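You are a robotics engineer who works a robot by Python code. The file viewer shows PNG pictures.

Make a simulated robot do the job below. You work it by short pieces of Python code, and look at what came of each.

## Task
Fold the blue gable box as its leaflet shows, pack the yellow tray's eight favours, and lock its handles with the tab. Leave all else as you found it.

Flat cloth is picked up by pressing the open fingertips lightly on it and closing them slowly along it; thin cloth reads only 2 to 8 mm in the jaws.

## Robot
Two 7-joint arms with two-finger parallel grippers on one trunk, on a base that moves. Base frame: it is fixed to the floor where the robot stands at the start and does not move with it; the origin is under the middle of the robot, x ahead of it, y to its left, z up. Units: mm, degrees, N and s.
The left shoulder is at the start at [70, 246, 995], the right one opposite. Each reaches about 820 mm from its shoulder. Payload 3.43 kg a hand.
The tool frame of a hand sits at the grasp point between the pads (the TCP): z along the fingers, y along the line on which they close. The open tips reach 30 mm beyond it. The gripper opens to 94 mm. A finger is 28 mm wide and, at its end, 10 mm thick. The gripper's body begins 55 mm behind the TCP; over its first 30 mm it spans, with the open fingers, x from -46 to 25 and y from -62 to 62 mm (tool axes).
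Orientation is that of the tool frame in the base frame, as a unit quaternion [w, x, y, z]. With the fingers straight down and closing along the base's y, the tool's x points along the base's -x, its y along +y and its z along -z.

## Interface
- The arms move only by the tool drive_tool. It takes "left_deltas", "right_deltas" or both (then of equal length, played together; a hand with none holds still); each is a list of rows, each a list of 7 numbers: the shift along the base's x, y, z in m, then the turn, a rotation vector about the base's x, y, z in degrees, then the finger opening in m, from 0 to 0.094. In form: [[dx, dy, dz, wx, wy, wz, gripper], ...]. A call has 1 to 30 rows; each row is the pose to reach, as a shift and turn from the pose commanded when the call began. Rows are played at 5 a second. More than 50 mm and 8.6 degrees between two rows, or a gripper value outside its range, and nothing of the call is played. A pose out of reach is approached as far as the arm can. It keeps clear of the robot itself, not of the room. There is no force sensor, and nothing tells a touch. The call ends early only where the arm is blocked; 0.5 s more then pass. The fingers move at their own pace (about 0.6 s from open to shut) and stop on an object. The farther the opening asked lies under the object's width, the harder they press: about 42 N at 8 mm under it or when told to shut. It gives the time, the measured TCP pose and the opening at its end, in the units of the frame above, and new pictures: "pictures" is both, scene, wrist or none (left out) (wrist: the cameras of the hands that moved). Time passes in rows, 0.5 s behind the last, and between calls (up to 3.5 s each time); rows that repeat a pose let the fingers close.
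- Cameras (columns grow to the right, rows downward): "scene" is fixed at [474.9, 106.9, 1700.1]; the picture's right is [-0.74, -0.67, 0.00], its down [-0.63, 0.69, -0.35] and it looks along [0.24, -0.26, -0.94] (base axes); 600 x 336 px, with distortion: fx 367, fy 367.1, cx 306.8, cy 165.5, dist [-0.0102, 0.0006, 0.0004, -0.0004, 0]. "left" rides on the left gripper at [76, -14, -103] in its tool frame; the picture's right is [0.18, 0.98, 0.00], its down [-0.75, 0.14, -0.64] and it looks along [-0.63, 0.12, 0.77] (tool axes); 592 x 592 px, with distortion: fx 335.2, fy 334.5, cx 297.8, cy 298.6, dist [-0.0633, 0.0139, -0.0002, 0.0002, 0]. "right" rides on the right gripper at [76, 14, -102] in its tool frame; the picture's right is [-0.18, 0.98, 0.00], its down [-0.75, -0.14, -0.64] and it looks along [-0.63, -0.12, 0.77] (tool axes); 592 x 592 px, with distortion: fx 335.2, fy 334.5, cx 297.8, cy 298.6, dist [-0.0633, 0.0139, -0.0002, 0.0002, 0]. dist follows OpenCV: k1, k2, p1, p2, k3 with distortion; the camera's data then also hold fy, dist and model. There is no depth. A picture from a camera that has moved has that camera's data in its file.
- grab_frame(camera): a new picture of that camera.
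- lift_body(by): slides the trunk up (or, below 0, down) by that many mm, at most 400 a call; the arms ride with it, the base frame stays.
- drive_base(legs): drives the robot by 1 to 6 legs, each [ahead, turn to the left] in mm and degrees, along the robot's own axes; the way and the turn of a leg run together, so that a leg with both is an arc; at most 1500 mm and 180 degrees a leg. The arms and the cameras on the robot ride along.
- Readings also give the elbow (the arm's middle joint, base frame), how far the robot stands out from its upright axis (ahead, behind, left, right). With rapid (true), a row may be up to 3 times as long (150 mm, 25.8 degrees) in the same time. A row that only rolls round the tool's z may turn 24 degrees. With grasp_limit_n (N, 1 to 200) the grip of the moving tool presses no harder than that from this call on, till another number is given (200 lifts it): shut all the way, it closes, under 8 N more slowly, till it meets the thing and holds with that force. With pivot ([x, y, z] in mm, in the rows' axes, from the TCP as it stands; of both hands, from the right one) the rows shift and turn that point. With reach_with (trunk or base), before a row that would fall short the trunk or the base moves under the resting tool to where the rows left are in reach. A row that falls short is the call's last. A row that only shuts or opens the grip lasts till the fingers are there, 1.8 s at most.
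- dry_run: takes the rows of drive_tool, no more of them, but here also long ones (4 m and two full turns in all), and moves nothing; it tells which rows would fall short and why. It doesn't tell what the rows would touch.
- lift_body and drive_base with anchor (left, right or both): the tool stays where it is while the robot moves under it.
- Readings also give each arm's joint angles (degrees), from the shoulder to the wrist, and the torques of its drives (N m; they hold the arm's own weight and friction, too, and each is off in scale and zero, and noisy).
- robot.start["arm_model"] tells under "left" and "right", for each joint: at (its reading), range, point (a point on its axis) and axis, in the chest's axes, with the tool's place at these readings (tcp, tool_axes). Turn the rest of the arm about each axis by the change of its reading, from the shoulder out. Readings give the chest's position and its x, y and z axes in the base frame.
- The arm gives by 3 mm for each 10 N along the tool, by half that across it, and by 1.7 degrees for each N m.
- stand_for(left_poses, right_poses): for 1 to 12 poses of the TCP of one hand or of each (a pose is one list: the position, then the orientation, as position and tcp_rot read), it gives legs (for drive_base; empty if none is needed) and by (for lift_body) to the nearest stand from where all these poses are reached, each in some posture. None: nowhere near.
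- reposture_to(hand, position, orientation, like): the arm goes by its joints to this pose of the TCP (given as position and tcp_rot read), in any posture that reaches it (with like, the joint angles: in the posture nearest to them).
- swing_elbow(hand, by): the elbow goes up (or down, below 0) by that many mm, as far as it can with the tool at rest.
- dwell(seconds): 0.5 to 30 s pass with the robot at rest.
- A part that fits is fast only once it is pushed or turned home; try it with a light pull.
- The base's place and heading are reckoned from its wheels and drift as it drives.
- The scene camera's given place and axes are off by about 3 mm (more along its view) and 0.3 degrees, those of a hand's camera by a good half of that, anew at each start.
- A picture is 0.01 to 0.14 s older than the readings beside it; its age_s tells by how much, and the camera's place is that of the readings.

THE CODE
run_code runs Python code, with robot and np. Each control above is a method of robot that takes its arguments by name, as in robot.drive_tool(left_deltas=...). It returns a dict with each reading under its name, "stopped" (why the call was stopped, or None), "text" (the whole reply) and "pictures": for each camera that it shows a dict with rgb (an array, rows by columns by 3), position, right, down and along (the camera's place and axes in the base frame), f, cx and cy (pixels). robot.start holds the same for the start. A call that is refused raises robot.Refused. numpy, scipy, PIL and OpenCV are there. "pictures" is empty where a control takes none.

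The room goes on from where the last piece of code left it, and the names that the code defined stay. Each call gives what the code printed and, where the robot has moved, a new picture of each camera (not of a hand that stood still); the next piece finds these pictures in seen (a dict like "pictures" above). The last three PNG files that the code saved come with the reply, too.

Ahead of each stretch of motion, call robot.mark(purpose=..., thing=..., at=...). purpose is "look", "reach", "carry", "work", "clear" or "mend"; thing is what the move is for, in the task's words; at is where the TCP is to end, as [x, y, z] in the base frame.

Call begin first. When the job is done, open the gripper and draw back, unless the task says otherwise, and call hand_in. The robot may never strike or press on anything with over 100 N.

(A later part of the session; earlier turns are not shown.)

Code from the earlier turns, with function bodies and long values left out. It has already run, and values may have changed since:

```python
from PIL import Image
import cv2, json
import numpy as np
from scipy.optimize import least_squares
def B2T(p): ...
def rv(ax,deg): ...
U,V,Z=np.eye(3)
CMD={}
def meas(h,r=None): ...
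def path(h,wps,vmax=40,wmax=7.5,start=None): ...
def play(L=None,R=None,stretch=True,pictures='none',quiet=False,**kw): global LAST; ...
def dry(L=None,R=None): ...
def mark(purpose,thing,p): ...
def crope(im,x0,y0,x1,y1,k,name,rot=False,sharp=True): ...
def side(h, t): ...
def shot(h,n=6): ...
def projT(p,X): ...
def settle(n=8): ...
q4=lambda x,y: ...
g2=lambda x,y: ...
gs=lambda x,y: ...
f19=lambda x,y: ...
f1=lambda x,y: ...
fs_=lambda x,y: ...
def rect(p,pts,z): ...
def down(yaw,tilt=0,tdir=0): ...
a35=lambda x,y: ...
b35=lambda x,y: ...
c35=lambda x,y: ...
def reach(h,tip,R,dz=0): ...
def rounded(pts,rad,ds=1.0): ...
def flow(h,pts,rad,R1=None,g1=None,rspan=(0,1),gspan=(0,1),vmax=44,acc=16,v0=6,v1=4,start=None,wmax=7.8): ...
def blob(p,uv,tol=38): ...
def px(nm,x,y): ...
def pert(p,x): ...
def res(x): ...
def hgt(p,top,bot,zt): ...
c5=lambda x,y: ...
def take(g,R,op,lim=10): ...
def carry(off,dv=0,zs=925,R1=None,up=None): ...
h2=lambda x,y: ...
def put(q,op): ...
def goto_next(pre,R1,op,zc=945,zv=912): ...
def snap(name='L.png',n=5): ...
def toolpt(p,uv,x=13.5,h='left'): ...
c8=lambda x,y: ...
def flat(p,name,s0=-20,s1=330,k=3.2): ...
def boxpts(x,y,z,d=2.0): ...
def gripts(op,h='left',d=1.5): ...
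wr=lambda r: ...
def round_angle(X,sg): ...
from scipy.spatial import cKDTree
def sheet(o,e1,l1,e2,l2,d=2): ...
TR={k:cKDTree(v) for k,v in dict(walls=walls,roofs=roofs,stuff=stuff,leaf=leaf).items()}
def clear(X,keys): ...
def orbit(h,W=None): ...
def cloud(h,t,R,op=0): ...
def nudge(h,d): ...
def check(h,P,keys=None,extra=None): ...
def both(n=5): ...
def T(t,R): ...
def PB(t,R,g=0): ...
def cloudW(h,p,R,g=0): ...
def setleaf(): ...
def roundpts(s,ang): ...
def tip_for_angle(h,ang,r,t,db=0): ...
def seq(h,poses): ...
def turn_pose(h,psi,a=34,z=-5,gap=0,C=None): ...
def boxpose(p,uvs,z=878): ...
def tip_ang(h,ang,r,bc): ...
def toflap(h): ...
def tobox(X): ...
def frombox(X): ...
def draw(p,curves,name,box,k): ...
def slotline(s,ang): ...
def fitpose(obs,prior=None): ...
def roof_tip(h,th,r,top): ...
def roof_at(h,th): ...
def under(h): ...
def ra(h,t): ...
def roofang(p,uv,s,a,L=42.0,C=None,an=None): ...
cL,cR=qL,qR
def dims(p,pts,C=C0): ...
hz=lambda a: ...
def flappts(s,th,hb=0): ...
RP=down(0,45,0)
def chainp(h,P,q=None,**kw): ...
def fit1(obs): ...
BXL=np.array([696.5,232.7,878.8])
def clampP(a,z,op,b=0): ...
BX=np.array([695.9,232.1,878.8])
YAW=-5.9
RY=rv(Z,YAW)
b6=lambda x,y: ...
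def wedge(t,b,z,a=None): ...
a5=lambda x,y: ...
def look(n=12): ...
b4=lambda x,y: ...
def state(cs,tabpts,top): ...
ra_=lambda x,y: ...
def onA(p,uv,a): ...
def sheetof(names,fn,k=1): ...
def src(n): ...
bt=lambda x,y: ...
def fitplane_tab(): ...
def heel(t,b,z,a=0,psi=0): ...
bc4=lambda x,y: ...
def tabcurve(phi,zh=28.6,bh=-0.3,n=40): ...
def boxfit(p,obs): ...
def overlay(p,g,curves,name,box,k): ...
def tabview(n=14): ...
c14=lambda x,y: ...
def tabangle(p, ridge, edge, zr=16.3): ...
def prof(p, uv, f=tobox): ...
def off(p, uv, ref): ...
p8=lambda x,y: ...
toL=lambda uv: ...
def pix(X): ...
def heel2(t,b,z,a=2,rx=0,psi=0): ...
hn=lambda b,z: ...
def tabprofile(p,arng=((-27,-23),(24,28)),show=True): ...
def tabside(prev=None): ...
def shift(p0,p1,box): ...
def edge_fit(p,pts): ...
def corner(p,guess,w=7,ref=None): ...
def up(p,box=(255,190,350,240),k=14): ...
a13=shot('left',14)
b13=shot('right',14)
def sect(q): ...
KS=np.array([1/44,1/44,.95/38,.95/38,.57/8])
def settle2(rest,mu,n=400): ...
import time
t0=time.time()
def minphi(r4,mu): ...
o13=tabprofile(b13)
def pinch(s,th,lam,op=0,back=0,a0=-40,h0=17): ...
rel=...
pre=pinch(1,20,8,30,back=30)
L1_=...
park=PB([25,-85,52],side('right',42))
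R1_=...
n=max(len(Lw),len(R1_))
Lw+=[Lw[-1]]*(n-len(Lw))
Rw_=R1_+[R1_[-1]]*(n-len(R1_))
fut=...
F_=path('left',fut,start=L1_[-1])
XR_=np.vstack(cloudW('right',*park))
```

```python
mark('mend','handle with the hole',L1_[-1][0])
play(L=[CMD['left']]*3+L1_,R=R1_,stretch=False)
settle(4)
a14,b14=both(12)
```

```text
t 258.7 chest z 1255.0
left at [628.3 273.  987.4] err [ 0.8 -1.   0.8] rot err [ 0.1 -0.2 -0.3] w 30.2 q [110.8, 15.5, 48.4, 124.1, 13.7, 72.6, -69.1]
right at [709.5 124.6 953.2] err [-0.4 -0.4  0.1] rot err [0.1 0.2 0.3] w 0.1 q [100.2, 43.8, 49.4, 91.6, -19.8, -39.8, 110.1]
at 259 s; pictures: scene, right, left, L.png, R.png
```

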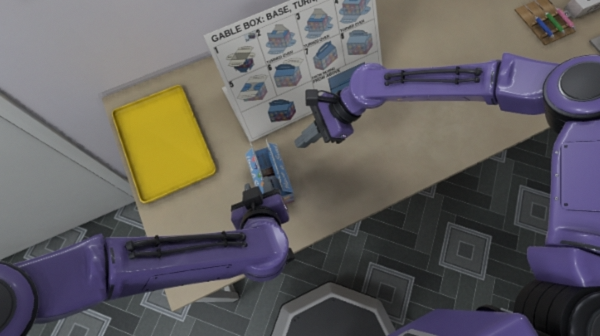

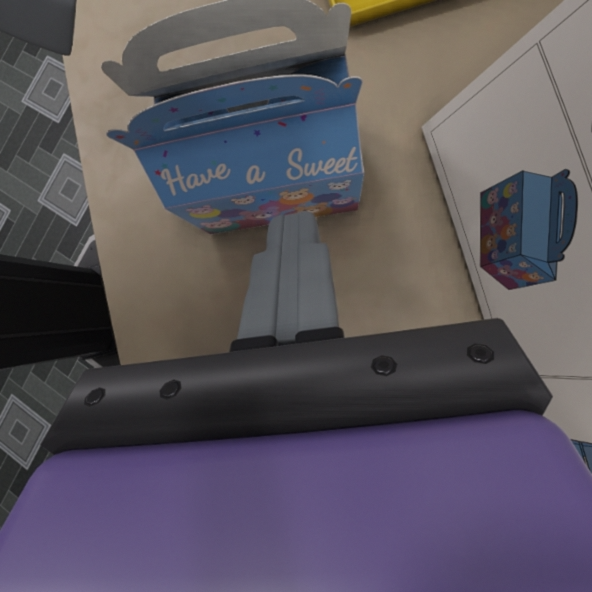

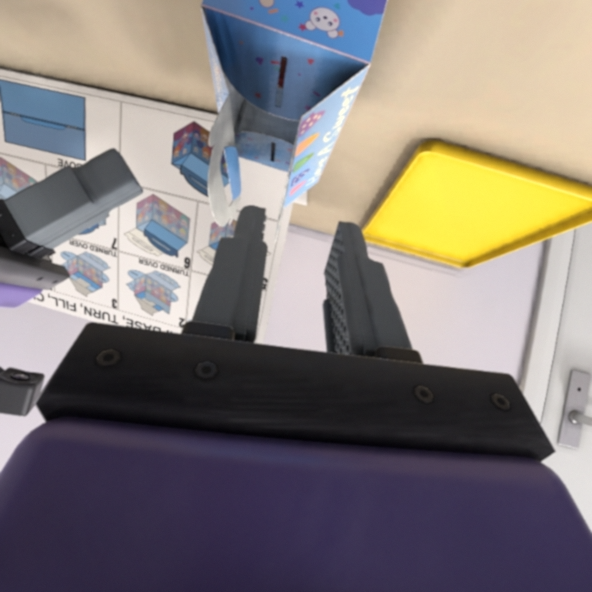

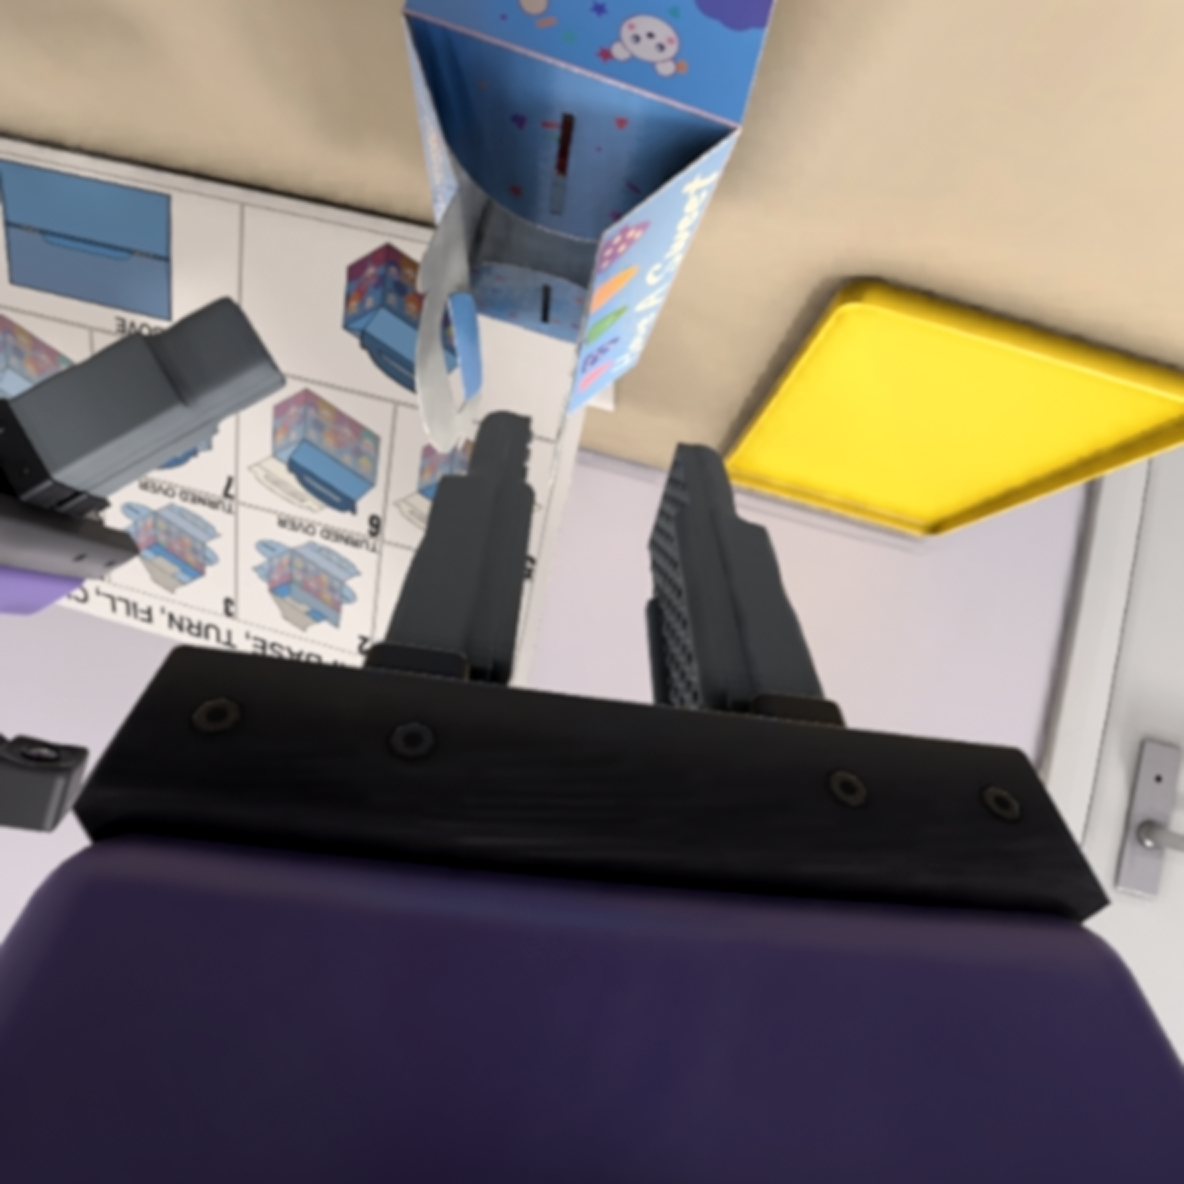

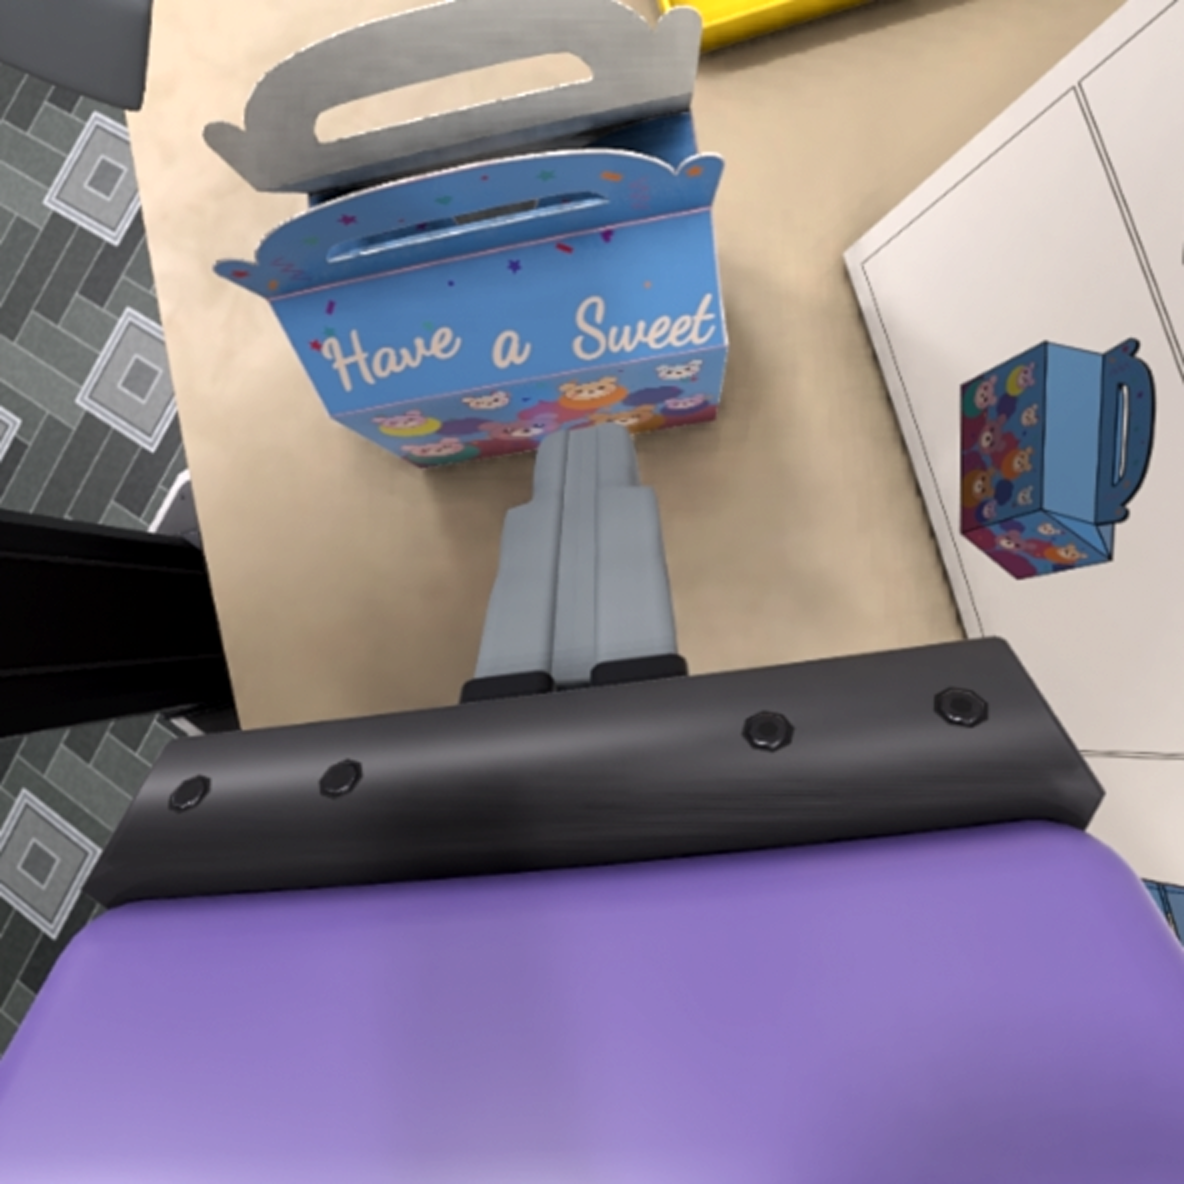

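```python
def fitall(obs,q0=(30,30,35,35),verbose=True):
    """obs: (picture,(kind,s,a,h),pixel); kind 'box': (x,y,z) point; fits box pose, roof and handle angles, camera offsets"""
    ps=[];[ps.append(o[0]) for o in obs if not any(o[0] is q for q in ps)];ix=[[q is o[0] for q in ps].index(True) for o in obs]
    def pt(m,q):
        if m[0]=='box': return np.array(m[1:],float)
        _,s,a_,h=m;th=np.radians(q[0 if s<0 else 1]);l=np.radians(q[2 if s<0 else 3])-th
        return np.array([a_,s*(38.75-42*np.sin(th)+h*np.sin(l)),42*np.cos(th)+h*np.cos(l)])
    def res(x):
        C=x[8:].reshape(-1,6);Q=rv(Z,x[3]);r=[(x[2]-878.8)/0.6]+list((x[4:8]-q0)/60)
        for (p,m,uv),i in zip(obs,ix): r+=list((projT(pert(p,C[i]),x[:3]+Q.apply(pt(m,x[4:8])))[0]-uv)/0.6)
        return np.r_[r,(C/np.array([.9,.9,.9,.2,.2,.2])).ravel()]
    o=least_squares(res,np.r_[BX,YAW,q0,np.zeros(6*len(ps))]);x=o.x
    sd=np.sqrt(np.diag(np.linalg.inv(o.jac.T@o.jac)))
    print('box',x[:4].round(1),'roof tab,hole',x[4:6].round(1),'crease tab,hole',x[6:8].round(1),'sd',sd[4:8].round(1),'cams',x[8:].round(1).tolist())
    if verbose: print((o.fun[5:5+2*len(obs)]*.6).reshape(-1,2).round(1).tolist())
    return x
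obs14=[(b14,('box',-63.8,-38.8,0),h2(331,415)),(b14,('box',63.8,-38.8,0),h2(727,344)),(b14,('box',-63.8,-38.8,-77.6),h2(418,466)),(b14,('box',63.8,-38.8,-77.6),h2(716,419)),
 (b14,('h',-1,-60.7,0),h2(270,300)),(b14,('h',-1,60.7,0),h2(711,207)),(b14,('h',-1,-51.6,18.9),h2(256,263)),(b14,('h',-1,51.6,18.9),h2(676,170)),
 (b14,('h',1,-60.7,0),h2(258,190)),(b14,('h',1,60.7,0),h2(691,108)),(b14,('h',1,-51.6,18.9),h2(245,133)),(b14,('h',1,51.6,18.9),h2(657,26)),
 (a14,('box',-63.8,-38.8,0),h2(404,13)),(a14,('box',-63.8,38.8,0),h2(741,126)),(a14,('h',1,-60.7,0),h2(599,236)),(a14,('h',1,60.7,0),h2(568,414)),(a14,('h',-1,-60.7,0),h2(459,186))]
x14=fitall(obs14)
crope(a14['rgb'],195,70,315,240,8,'a.png',rot=True)
crope(b14['rgb'],95,0,375,240,4,'b.png')
```

```text
box [697.7 231.6 878.9  -5.5] roof tab,hole [32.6 34.3] crease tab,hole [36.7 46.1] sd [0.4 0.3 1.  1.3] cams [1.0, 0.4, 0.8, -0.4, -0.2, 0.1, -1.0, -0.4, -1.0, -0.3, -0.2, -0.4]
[[-0.4, 1.0], [0.0, 1.1], [1.2, 1.1], [-1.2, 0.4], [-1.1, -0.6], [0.1, 0.2], [0.1, -0.7], [-0.1, 0.6], [1.0, 2.5], [1.1, -5.5], [1.3, -2.1], [-1.8, 2.5], [1.2, -0.4], [-0.2, -1.2], [-0.2, -2.1], [-2.3, 1.7], [0.5, 2.4]]
at 259 s; pictures: a.png, b.png
```

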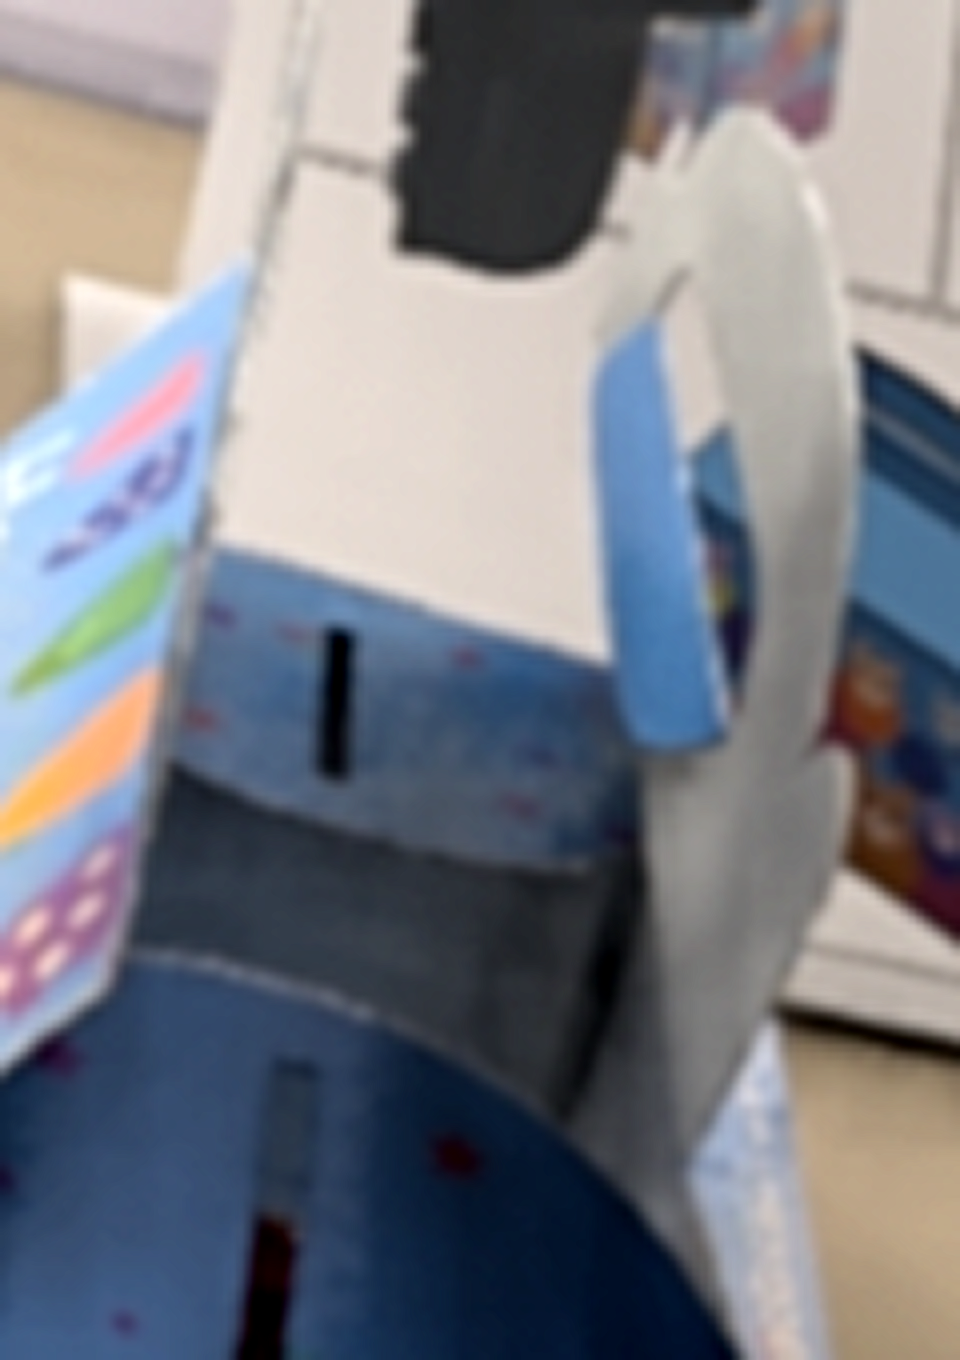

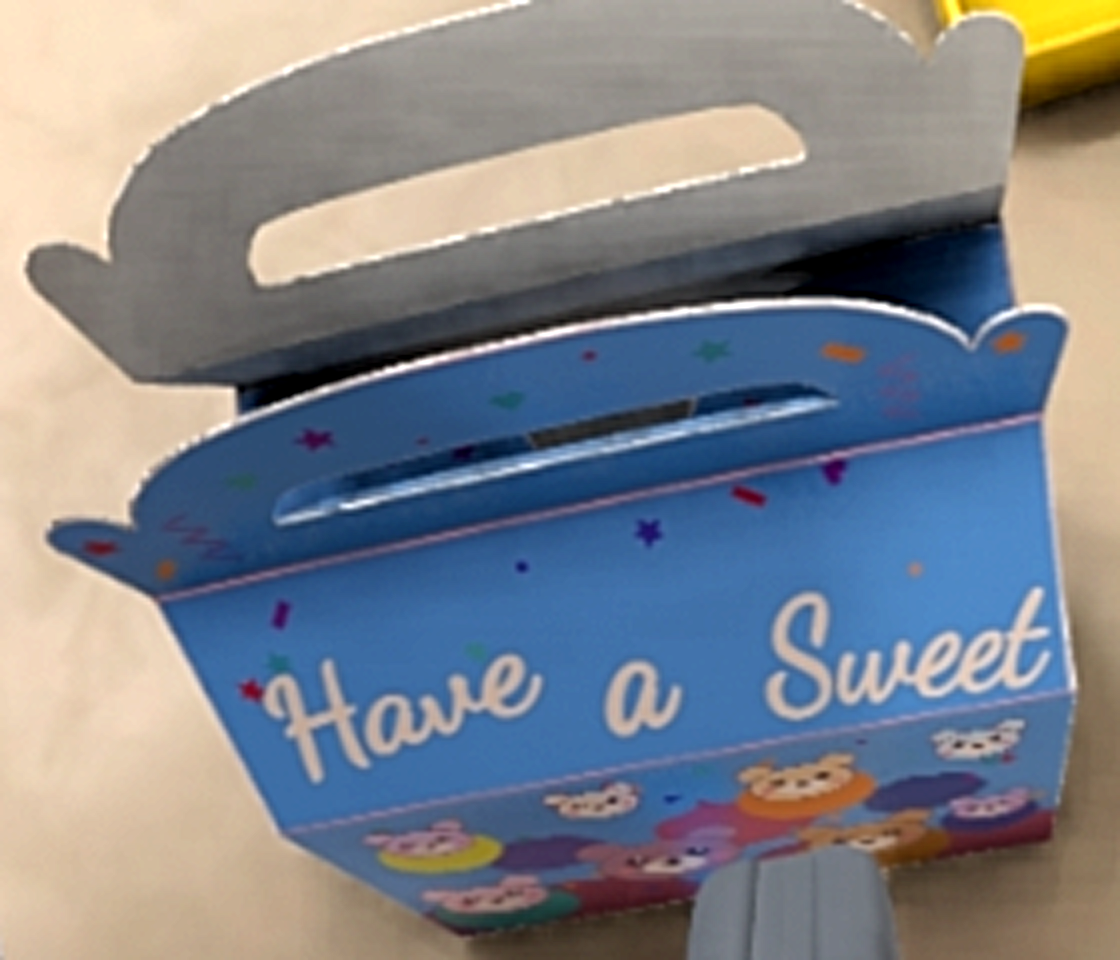

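```python
c_,an_=fitpose([(cR,[-63.8,-38.8,0],h2(370,663)),(cR,[63.8,-38.8,0],h2(893,589)),(cR,[63.8,38.8,0],h2(820,329)),(cR,[-63.8,38.8,0],h2(377,408)),(cL,[-63.8,38.8,0],h2(265,304)),(cL,[63.8,38.8,0],h2(945,426))])
print('first closing: tab',roofang(cR,(357,499),-1,-60.7,C=c_,an=an_),roofang(cR,(854,417),-1,60.7,C=c_,an=an_),'hole',roofang(cL,(332,430),1,-60.7,C=c_,an=an_),roofang(cL,(828,507),1,60.7,C=c_,an=an_))
bb=lambda x,y:(95+(x+.5)/4-.5,(y+.5)/4-.5)
aa8=lambda x,y:(315-(x+.5)/8-.5,240-(y+.5)/8-.5)
obs14=[(b14,('box',-63.8,-38.8,0),bb(281,833)),(b14,('box',63.8,-38.8,0),bb(1075,687)),(b14,('box',-63.8,-38.8,-77.6),bb(460,934)),(b14,('box',63.8,-38.8,-77.6),bb(1052,839)),
 (b14,('h',-1,-60.7,0),bb(159,599)),(b14,('h',-1,60.7,0),bb(1042,414)),(b14,('h',-1,-51.6,18.9),bb(132,528)),(b14,('h',-1,51.6,18.9),bb(972,348)),
 (b14,('h',1,-60.7,0),bb(137,381)),(b14,('h',1,60.7,0),bb(1003,187)),(b14,('h',1,-51.6,18.9),bb(109,266)),(b14,('h',1,51.6,18.9),bb(932,57)),
 (a14,('box',-63.8,-38.8,0),h2(404,13)),(a14,('box',-63.8,38.8,0),h2(741,126)),(a14,('h',1,-60.7,0),aa8(112,990)),(a14,('h',1,60.7,0),aa8(248,258)),(a14,('h',-1,-60.7,0),aa8(688,1165)),(a14,('h',-1,-51.6,18.9),aa8(812,757))]
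x14=fitall(obs14)
def tabcurve2(q,phi,n=16):
    th=np.radians(q[0]);l=np.radians(q[2])-th;hb=-(38.75-42*np.sin(th)+12*np.sin(l));hz_=42*np.cos(th)+12*np.cos(l)
    return tabcurve(phi-np.degrees(l),hz_,hb,n)
g14=lambda X:x14[:3]+rv(Z,x14[3]).apply(X)
pa=pert(a14,x14[14:20]);overlay(pa,g14,[(tabcurve2(x14[4:8],ph),c) for ph,c in ((0,(0,0,0)),(105,(0,200,0)),(125,(255,255,0)),(145,(255,0,0)))],'a.png',(205,135,255,215),15)
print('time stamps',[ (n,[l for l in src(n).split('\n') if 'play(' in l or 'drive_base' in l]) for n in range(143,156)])
```

```text
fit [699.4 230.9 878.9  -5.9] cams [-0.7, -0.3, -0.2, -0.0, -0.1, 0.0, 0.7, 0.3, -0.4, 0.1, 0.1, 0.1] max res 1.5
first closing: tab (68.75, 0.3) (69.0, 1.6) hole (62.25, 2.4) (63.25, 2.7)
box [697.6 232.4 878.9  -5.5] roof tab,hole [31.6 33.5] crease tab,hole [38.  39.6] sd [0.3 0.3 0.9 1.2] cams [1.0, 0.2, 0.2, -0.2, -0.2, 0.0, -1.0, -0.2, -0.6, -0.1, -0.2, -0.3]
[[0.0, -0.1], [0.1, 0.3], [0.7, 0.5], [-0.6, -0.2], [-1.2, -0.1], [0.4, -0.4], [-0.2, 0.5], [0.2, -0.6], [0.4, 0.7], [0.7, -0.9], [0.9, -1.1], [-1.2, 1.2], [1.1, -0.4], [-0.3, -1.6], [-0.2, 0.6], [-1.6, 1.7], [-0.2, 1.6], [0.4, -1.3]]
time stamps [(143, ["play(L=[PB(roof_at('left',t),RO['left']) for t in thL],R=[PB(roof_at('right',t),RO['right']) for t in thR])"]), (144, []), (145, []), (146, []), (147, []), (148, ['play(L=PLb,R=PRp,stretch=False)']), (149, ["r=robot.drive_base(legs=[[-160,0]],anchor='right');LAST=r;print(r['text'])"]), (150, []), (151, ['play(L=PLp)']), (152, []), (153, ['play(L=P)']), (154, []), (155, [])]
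at 259 s; pictures: a.png
```

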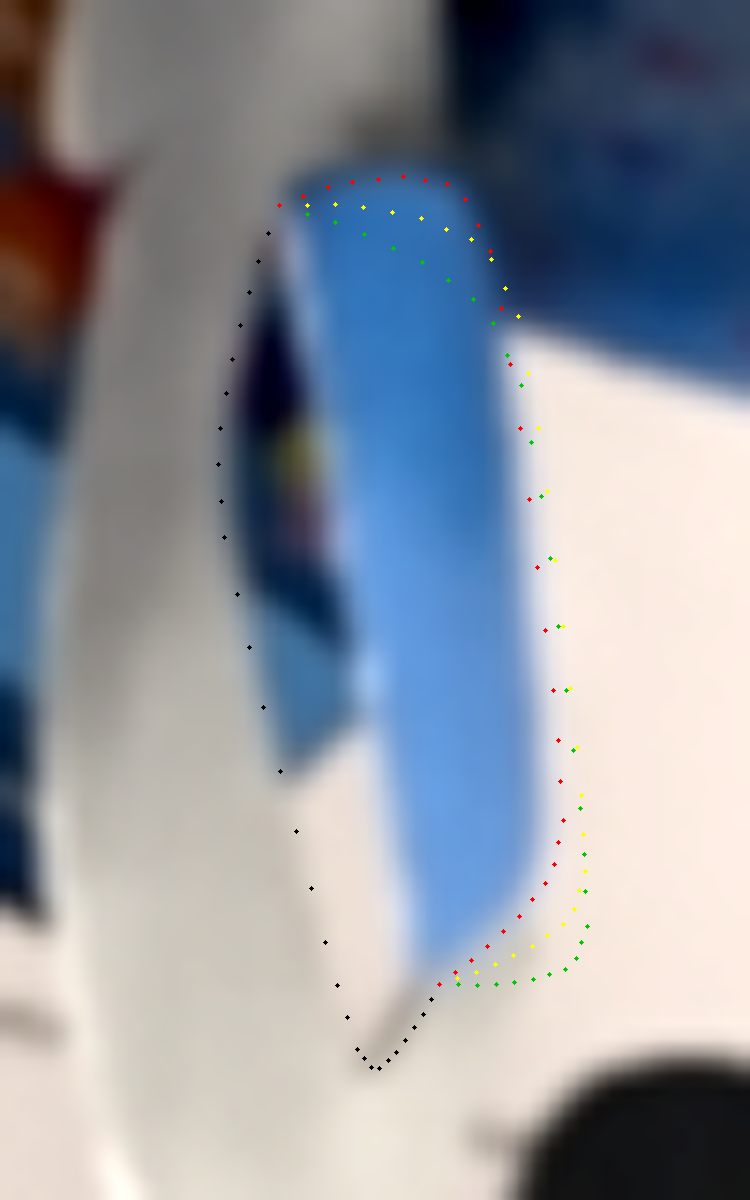

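```python
KS=np.array([1/35,1/35,.95/28,.95/28,.57/8])
def s2(r,mu):
    o=settle2(r,mu,260);return o and (o[0],float(o[1]),float(o[2]))
print('as is 145',[(mu,s2((31,33,38,40,145),mu)) for mu in (.45,.55,.65)])
for r4 in ((57,33,57,70),(57,33,52,72),(57,42,55,68),(57,48,53,64),(57,57,53,55),(60,60,56,58),(57,57,48,60),(62,33,58,68),(62,62,60,60)):
    print(r4)
    for mu in (.25,.45): print('   ',mu,[(ph,s2(r4+(ph,),mu)) for ph in (107,117,127)])
```

```text
as is 145 [(0.45, None), (0.55, ([66, 66, 66, 67, 141], 1.5, 4.0)), (0.65, ([66, 66, 65, 67, 140], 1.5, 4.1))]
(57, 33, 57, 70)
    0.25 [(107, None), (117, None), (127, None)]
    0.45 [(107, None), (117, None), (127, ([62, 64, 55, 67, 126], 3.1, 3.6))]
(57, 33, 52, 72)
    0.25 [(107, None), (117, None), (127, ([60, 63, 50, 68, 126], 4.2, 2.7))]
    0.45 [(107, None), (117, ([61, 62, 50, 68, 116], 3.6, 3.5)), (127, ([62, 64, 52, 70, 126], 3.2, 3.6))]
(57, 42, 55, 68)
    0.25 [(107, None), (117, None), (127, ([59, 63, 54, 65, 126], 5.6, 1.7))]
    0.45 [(107, None), (117, ([59, 62, 54, 65, 116], 5.4, 2.1)), (127, ([61, 63, 54, 66, 126], 3.6, 3.2))]
(57, 48, 53, 64)
    0.25 [(107, None), (117, ([56, 60, 53, 63, 116], 7.4, 0.3)), (127, ([59, 62, 52, 62, 126], 4.9, 2.2))]
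    0.45 [(107, ([56, 59, 53, 63, 106], 7.4, 0.3)), (117, ([59, 61, 52, 62, 117], 4.4, 2.9)), (127, ([59, 63, 53, 63, 126], 4.4, 2.5))]
(57, 57, 53, 55)
    0.25 [(107, ([58, 59, 53, 55, 107], 5.0, 2.4)), (117, ([57, 60, 53, 55, 117], 5.4, 1.9)), (127, ([57, 61, 54, 55, 127], 6.0, 1.3))]
    0.45 [(107, ([58, 59, 53, 55, 107], 5.0, 2.4)), (117, ([57, 60, 53, 55, 117], 5.4, 2.0)), (127, ([57, 61, 54, 56, 127], 5.8, 1.5))]
(60, 60, 56, 58)
    0.25 [(107, ([60, 61, 56, 58, 107], 3.8, 3.6)), (117, ([60, 61, 57, 58, 117], 4.1, 3.1)), (127, ([59, 62, 57, 59, 127], 4.6, 2.4))]
    0.45 [(107, ([60, 61, 56, 58, 107], 3.8, 3.6)), (117, ([60, 61, 57, 59, 117], 4.1, 3.1)), (127, ([60, 62, 57, 59, 127], 4.4, 2.5))]
(57, 57, 48, 60)
    0.25 [(107, ([57, 59, 48, 60, 107], 5.1, 2.4)), (117, ([57, 60, 48, 60, 117], 5.5, 1.9)), (127, ([56, 61, 49, 60, 127], 6.0, 1.3))]
    0.45 [(107, ([57, 59, 48, 60, 107], 5.0, 2.4)), (117, ([57, 60, 49, 60, 117], 5.4, 2.0)), (127, ([57, 62, 50, 61, 126], 5.7, 1.5))]
(62, 33, 58, 68)
    0.25 [(107, None), (117, None), (127, ([61, 63, 56, 64, 126], 3.5, 3.3))]
    0.45 [(107, None), (117, ([62, 63, 56, 65, 116], 3.0, 4.1)), (127, ([63, 64, 58, 67, 126], 2.6, 4.1))]
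(62, 62, 60, 60)
    0.25 [(107, ([62, 62, 60, 60, 107], 2.8, 4.6)), (117, ([62, 63, 60, 60, 117], 3.0, 4.1)), (127, ([62, 63, 61, 61, 127], 3.4, 3.4))]
    0.45 [(107, ([62, 62, 60, 60, 107], 2.8, 4.6)), (117, ([62, 63, 61, 61, 117], 3.0, 4.1)), (127, ([62, 63, 61, 61, 127], 3.3, 3.4))]
at 259 s; pictures: none, as the robot has not moved
```

```python
BX=np.array([696.9,232.3,878.8]);YAW=-5.5;RY=rv(Z,YAW);BXL=np.array([697.5,233.0,878.9]);setleaf()
TR['roofs']=cKDTree(np.vstack([flappts(1,33.5,39.6),flappts(-1,31.6,38)]))
holeP=cKDTree(flappts(1,33.5,39.6))
g0=pinch(-1,31.6,6.4,18);pre=pinch(-1,31.6,6.4,22,back=27)
L2_=flow('left',[pre[0],g0[0]],[(22,14)],g0[1],20,rspan=(0,-22),gspan=(0,.5),vmax=18,v1=3)
L2_+=[pinch(-1,31.6,6.4,8),pinch(-1,31.6,6.4,0),pinch(-1,31.6,6.4,0)]
print([clear(np.vstack(cloudW('left',*x)),['roofs'])['roofs'] for x in L2_]);dry(L=L2_)
def ease(n): t=np.arange(1,n+1)/n;return .5*t+.5*(3*t**2-2*t**3)
for lam,th in ((62,10),(55,10),(48,10)):
    L3_=[pinch(-1,31.6+(th-31.6)*u,6.4+(lam-6.4)*u) for u in ease(10)]
    print(lam);dry(L=L2_[-4:]+L3_)
def tabtip(th,lam,phi):
    t,l,w=np.radians([th,lam,phi-lam]);hg=np.array([-(38.75-42*np.sin(t)+12*np.sin(l)),42*np.cos(t)+12*np.cos(l)]);return hg,hg+7.6*np.array([np.sin(w),np.cos(w)])
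for ph in (145,125,105,85,65): print(ph,[v.round(1) for v in tabtip(10,62,ph)])
for t in (-15,-20,-25):
    e=heel2(t,-36,44,12,2);P=flow('right',[PB([20,-70,100],side('right',25))[0],heel2(t,-24,95,12)[0],heel2(t,-26,46,12)[0]],[(30,25),(22,25)],e[1],0,rspan=(10,-25),vmax=26)
    print(t);dry(R=P+[e]);X=np.vstack(cloudW('right',*P[-1]));print('hole handle',holeP.query(X)[0].min().round(1),'left',cKDTree(X).query(np.vstack(cloudW('left',*pinch(-1,10,62))))[0].min().round())
```

```text
[23.4, 17.3, 14.2, 11.8, 9.4, 9.4, 3.4, 0.6, 0.6]
left 9 every row is in reach
62
left 14 left hand would fall short: row 14 (row 14: the arm would meet the robot's body; short by 6.0 mm and 6.0 degrees; the last pose is in reach with the trunk moved by -50.0 mm; with reach_with the robot looks for a place from which the rows are in reach)
55
left 14 every row is in reach
48
left 14 every row is in reach
145 [array([-42.1,  47. ]), array([-34.5,  47.9])]
125 [array([-42.1,  47. ]), array([-35.3,  50.4])]
105 [array([-42.1,  47. ]), array([-36.9,  52.6])]
85 [array([-42.1,  47. ]), array([-39.1,  54. ])]
65 [array([-42.1,  47. ]), array([-41.7,  54.6])]
-15
right 12 every row is in reach
hole handle 10.0 left 42.0
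-20
right 12 every row is in reach
hole handle 6.5 left 42.0
-25
right 13 every row is in reach
hole handle 2.9 left 42.0
at 259 s; pictures: scene
```

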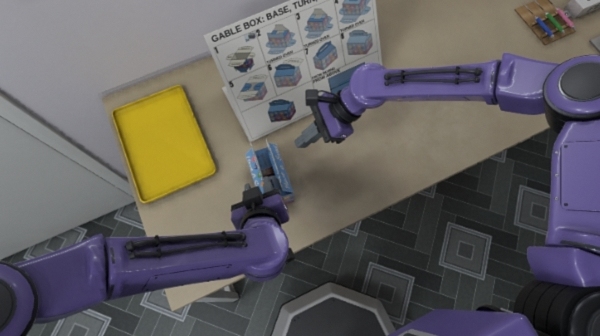

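```python
TF,LF_,tF=13,53,-22
for ph in (145,125,105,85): print(ph,[v.round(1) for v in tabtip(TF,LF_,ph)])
L3_=[pinch(-1,31.6+(TF-31.6)*u,6.4+(LF_-6.4)*u) for u in ease(9)]
hf=lambda b,z:heel2(tF,b,z,12)
R3_=flow('right',[PB([20,-70,102],side('right',25))[0],hf(-26,98)[0],hf(-26.5,46)[0]],[(30,25),(22,25)],hf(0,0)[1],0,rspan=(10,-30),vmax=24,v1=3)
La=L2_+L3_;k=len(La)+2-len(R3_);Ra=[CMD['right']]*k+R3_;La+=[La[-1]]*2
ths=[31.6]*len(L2_)+[31.6+(TF-31.6)*u for u in ease(9)]+[TF]*2;lms=[6.4]*len(L2_)+[6.4+(LF_-6.4)*u for u in ease(9)]+[LF_]*2
for l_,r_,t_,m_ in zip(La,Ra,ths,lms):
    XL_=np.vstack(cloudW('left',*l_));XR_=np.vstack(cloudW('right',*r_))
    print(tobox(r_[0]+r_[1].apply([-13.5,0,30])).round(),'tab handle',cKDTree(flappts(-1,t_,t_+m_)).query(XR_)[0].min().round(1),'hole',holeP.query(XR_)[0].min().round(1),'hands',cKDTree(XL_).query(XR_)[0].min().round(),'left z',XL_[:,2].min().round())
dry(L=La,R=R3_)
```

```text
145 [array([-38.9,  48.1]), array([-31.3,  47.9])]
125 [array([-38.9,  48.1]), array([-31.7,  50.5])]
105 [array([-38.9,  48.1]), array([-32.9,  52.8])]
85 [array([-38.9,  48.1]), array([-34.9,  54.6])]
[ 23. -95.  43.] tab handle 55.6 hole 93.1 hands 102.0 left z 74.0
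[ 23. -95.  43.] tab handle 55.6 hole 93.1 hands 90.0 left z 74.0
[ 23. -95.  43.] tab handle 55.6 hole 93.1 hands 79.0 left z 72.0
[ 23. -95.  43.] tab handle 55.6 hole 93.1 hands 66.0 left z 65.0
[ 23. -95.  43.] tab handle 55.6 hole 93.1 hands 57.0 left z 56.0
[ 23. -95.  43.] tab handle 55.6 hole 93.1 hands 52.0 left z 51.0
[ 23. -95.  43.] tab handle 55.6 hole 93.1 hands 57.0 left z 52.0
[ 23. -95.  43.] tab handle 55.6 hole 93.1 hands 60.0 left z 52.0
[ 23. -91.  55.] tab handle 50.1 hole 89.6 hands 55.0 left z 52.0
[ 22. -87.  72.] tab handle 44.1 hole 85.6 hands 48.0 left z 52.0
[ 20. -83.  85.] tab handle 39.8 hole 82.0 hands 42.0 left z 52.0
[ 19. -76.  92.] tab handle 34.5 hole 75.7 hands 43.0 left z 51.0
[ 18. -67.  95.] tab handle 29.5 hole 66.8 hands 35.0 left z 51.0
[ 17. -59.  94.] tab handle 26.3 hole 57.1 hands 32.0 left z 49.0
[ 15. -49.  95.] tab handle 26.9 hole 47.5 hands 35.0 left z 48.0
[ 14. -39.  95.] tab handle 32.3 hole 37.1 hands 36.0 left z 43.0
[ 12. -29.  89.] tab handle 36.8 hole 24.4 hands 38.0 left z 39.0
[ 12. -26.  72.] tab handle 26.3 hole 15.1 hands 36.0 left z 36.0
[ 12. -26.  54.] tab handle 12.0 hole 8.5 hands 37.0 left z 36.0
[ 12. -27.  46.] tab handle 5.7 hole 5.6 hands 39.0 left z 36.0
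left 20 every row is in reach
right 12 every row is in reach
at 259 s; pictures: scene
```

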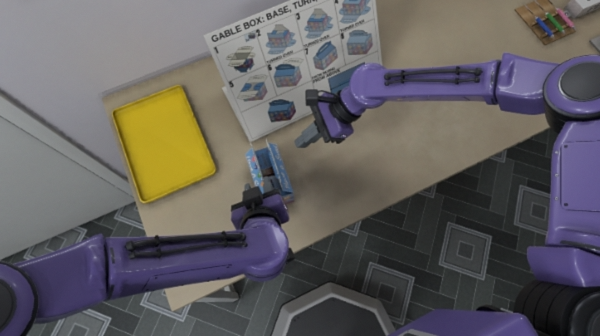

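```python
mark('reach','handle with the tab',L2_[-1][0])
play(L=L2_)
a15,b15=both(10)
```

```text
t 261.2 chest z 1255.0
left at [645.2 215.2 962.2] err [ 1.3 -0.8  0.1] rot err [ 0.1  0.2 -0.5] w 0.2 q [108.2, -4.7, 49.7, 106.2, 28.1, 78.8, -81.9]
at 261 s; pictures: scene, left, L.png, R.png
```

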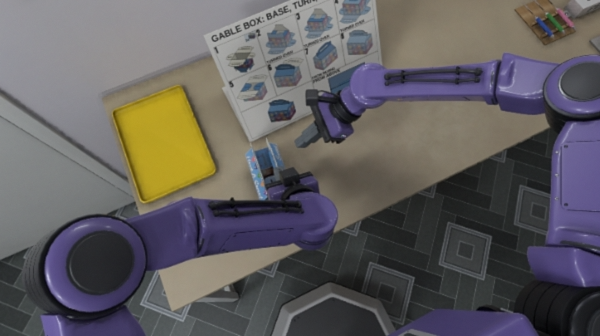

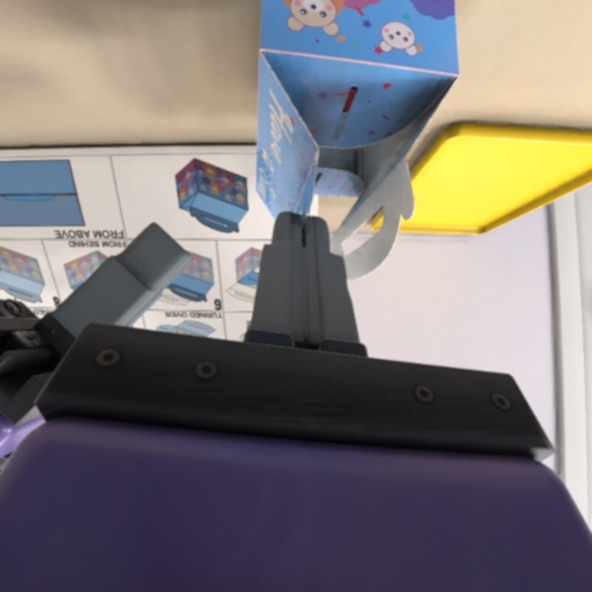

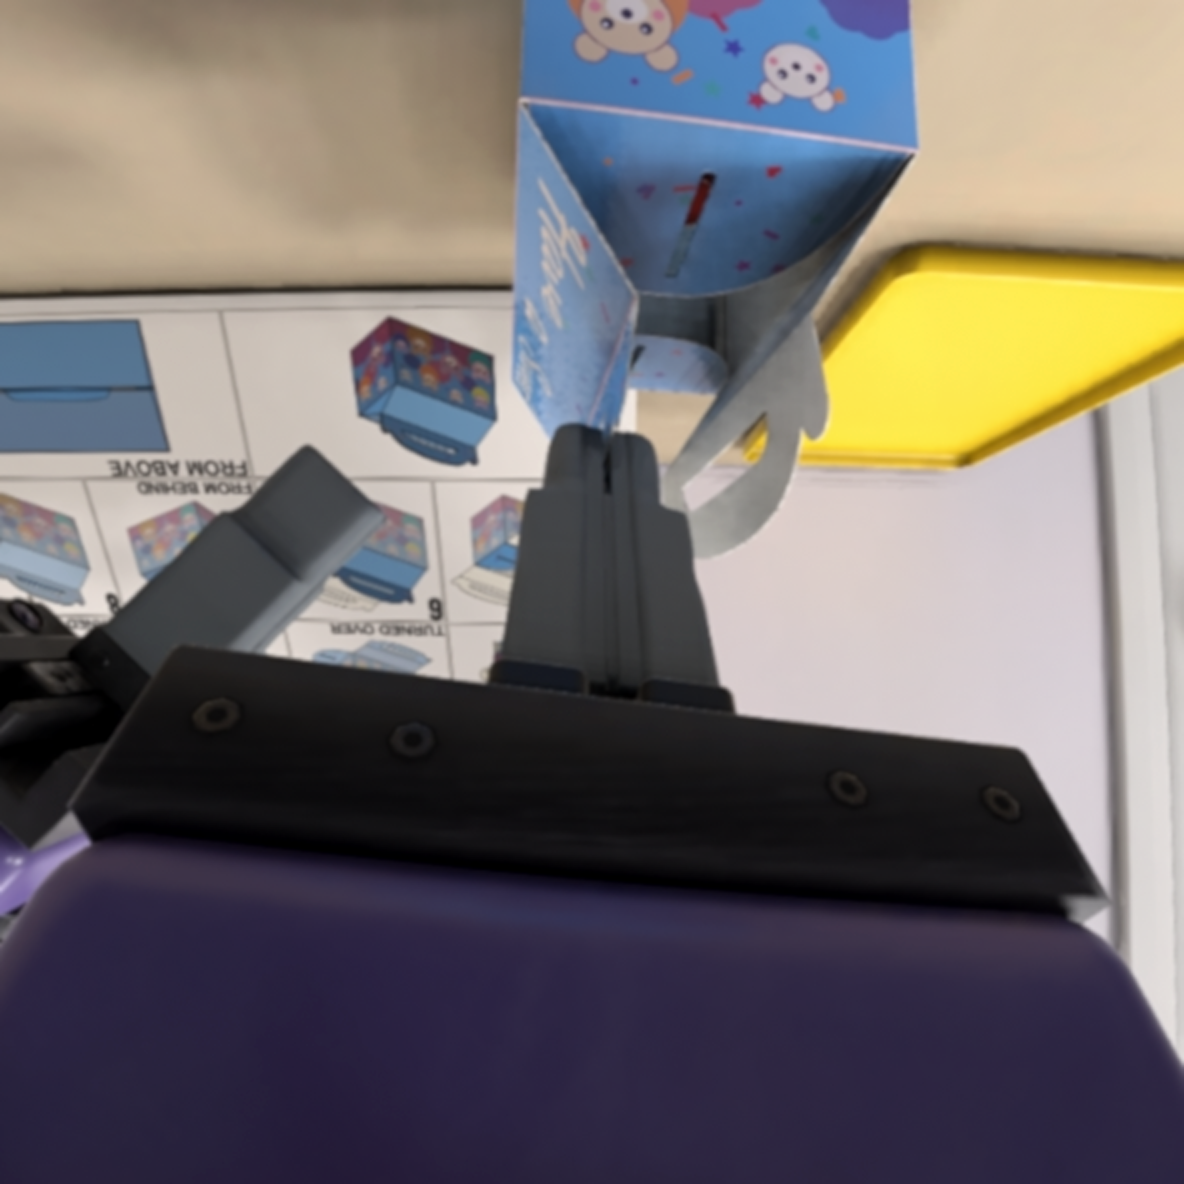

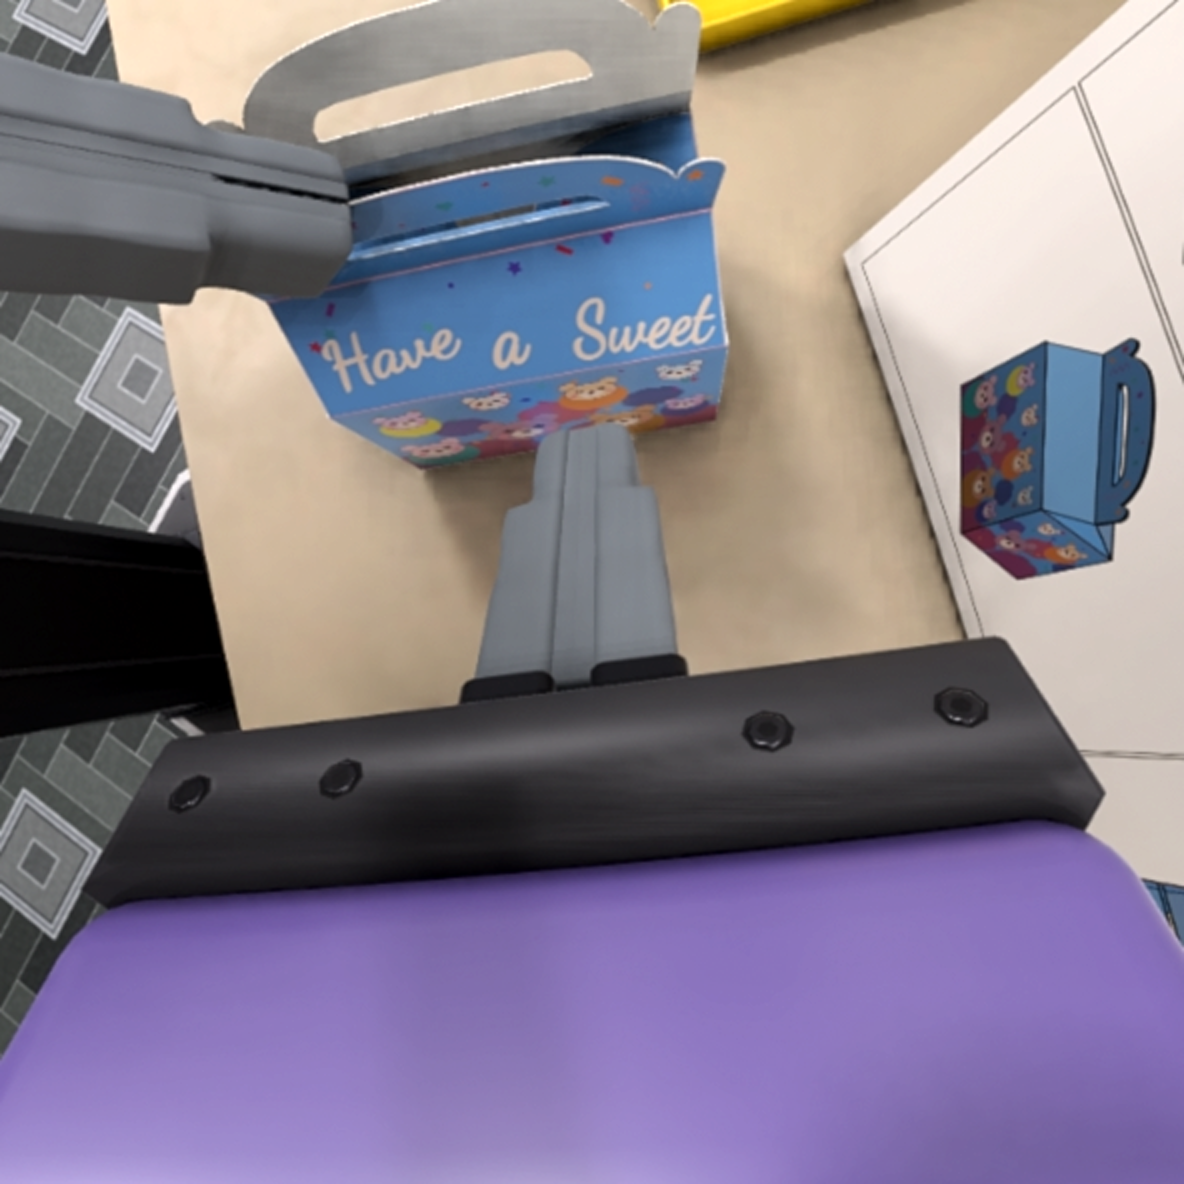

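```python
PH={'hole far':(285,3,352,50),'hole near':(128,35,200,68),'wall':(200,185,360,215)}
def tnow(): return robot.grab_frame(camera='right')['time_s']
print({k:shift(b14,b15,v) for k,v in PH.items()},tnow())
seq_=[]
for i in range(3):
    r=robot.dwell(seconds=2);b=shot('right',6);seq_.append(b);print(r['time_s'],{k:shift(b15,b,v).round(2).tolist() for k,v in PH.items()})
q=x14[4:8].copy()
def hp(th,cr): l=np.radians(cr-th);t=np.radians(th);return projT(b14,g14([45,38.75-42*np.sin(t)+20*np.sin(l),42*np.cos(t)+20*np.cos(l)]))[0]
print('px per degree of roof',hp(32.5,39.6)-hp(33.5,39.6),'of crease',hp(33.5,38.6)-hp(33.5,39.6))
```

```text
Traceback (most recent call last):
  File "code220", line 3, in <module>
    print({k:shift(b14,b15,v) for k,v in PH.items()},tnow())
                                                     ~~~~^^
  File "code220", line 2, in tnow
    def tnow(): return robot.grab_frame(camera='right')['time_s']
                       ~~~~~~~~~~~~~~~~~~~~~~~~~~~~~~~~^^^^^^^^^^
KeyError: 'time_s'
at 261 s; pictures: none, as the robot has not moved
```

```python
print({k:shift(b14,b15,v).round(2).tolist() for k,v in PH.items()})
seq_=[]
for i in range(3):
    r=robot.dwell(seconds=2);b=shot('right',6);seq_.append(b);print(r['time_s'],{k:shift(b15,b,v).round(2).tolist() for k,v in PH.items()})
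def hp(th,cr): l=np.radians(cr-th);t=np.radians(th);return projT(b14,g14([45,38.75-42*np.sin(t)+20*np.sin(l),42*np.cos(t)+20*np.cos(l)]))[0]
print('px per degree of roof',hp(32.5,39.6)-hp(33.5,39.6),'of crease',hp(33.5,38.6)-hp(33.5,39.6))
```

```text
{'hole far': [-0.46, -1.29], 'hole near': [-0.53, -0.93], 'wall': [0.19, 0.17]}
263.2 {'hole far': [-0.07, -0.11], 'hole near': [-0.1, -0.06], 'wall': [-0.0, 0.03]}
265.2 {'hole far': [-0.14, -0.23], 'hole near': [-0.22, -0.18], 'wall': [0.02, 0.05]}
267.2 {'hole far': [-0.16, -0.44], 'hole near': [-0.32, -0.35], 'wall': [0.03, 0.02]}
px per degree of roof [-0.3 -2.5] of crease [0.1 0.6]
at 267 s; pictures: scene
```

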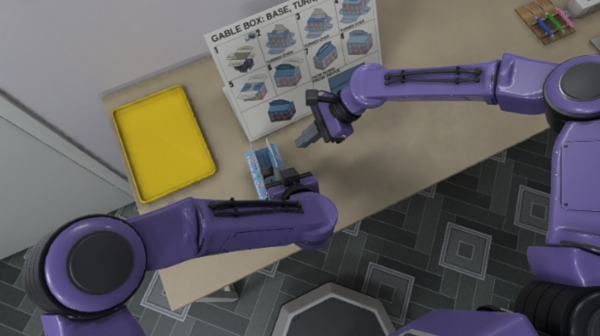

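```python
mark('mend','locking tab',R3_[-1][0])
play(L=L3_,R=[CMD['right']]*1+R3_,stretch=False)
a16,b16=both(10)
pm,Rm=meas('right');print('heel',tobox(pm+Rm.apply([-13.5,0,30])).round(1),'cam',tobox(B2T(b16['position'])).round())
```

```text
t 271.3 chest z 1256.3
left at [640.3 170.8 949.1] err [ 0.7 -0.1  0.5] rot err [-0.1  0.1 -0.1] w 0.2 q [80.7, -23.5, 57.0, 70.1, -5.0, 133.8, -155.9]
right at [706.9 227.8 946.8] err [-1.7 -0.6 -0.8] rot err [ 0.3  0.1 -0.1] w 0.1 q [110.3, -21.0, 23.6, 62.6, -14.2, -77.9, 167.6]
heel [ 10.2 -27.2  45.1] cam [ 26. 104. 134.]
at 271 s; pictures: scene, right, left, L.png, R.png
```

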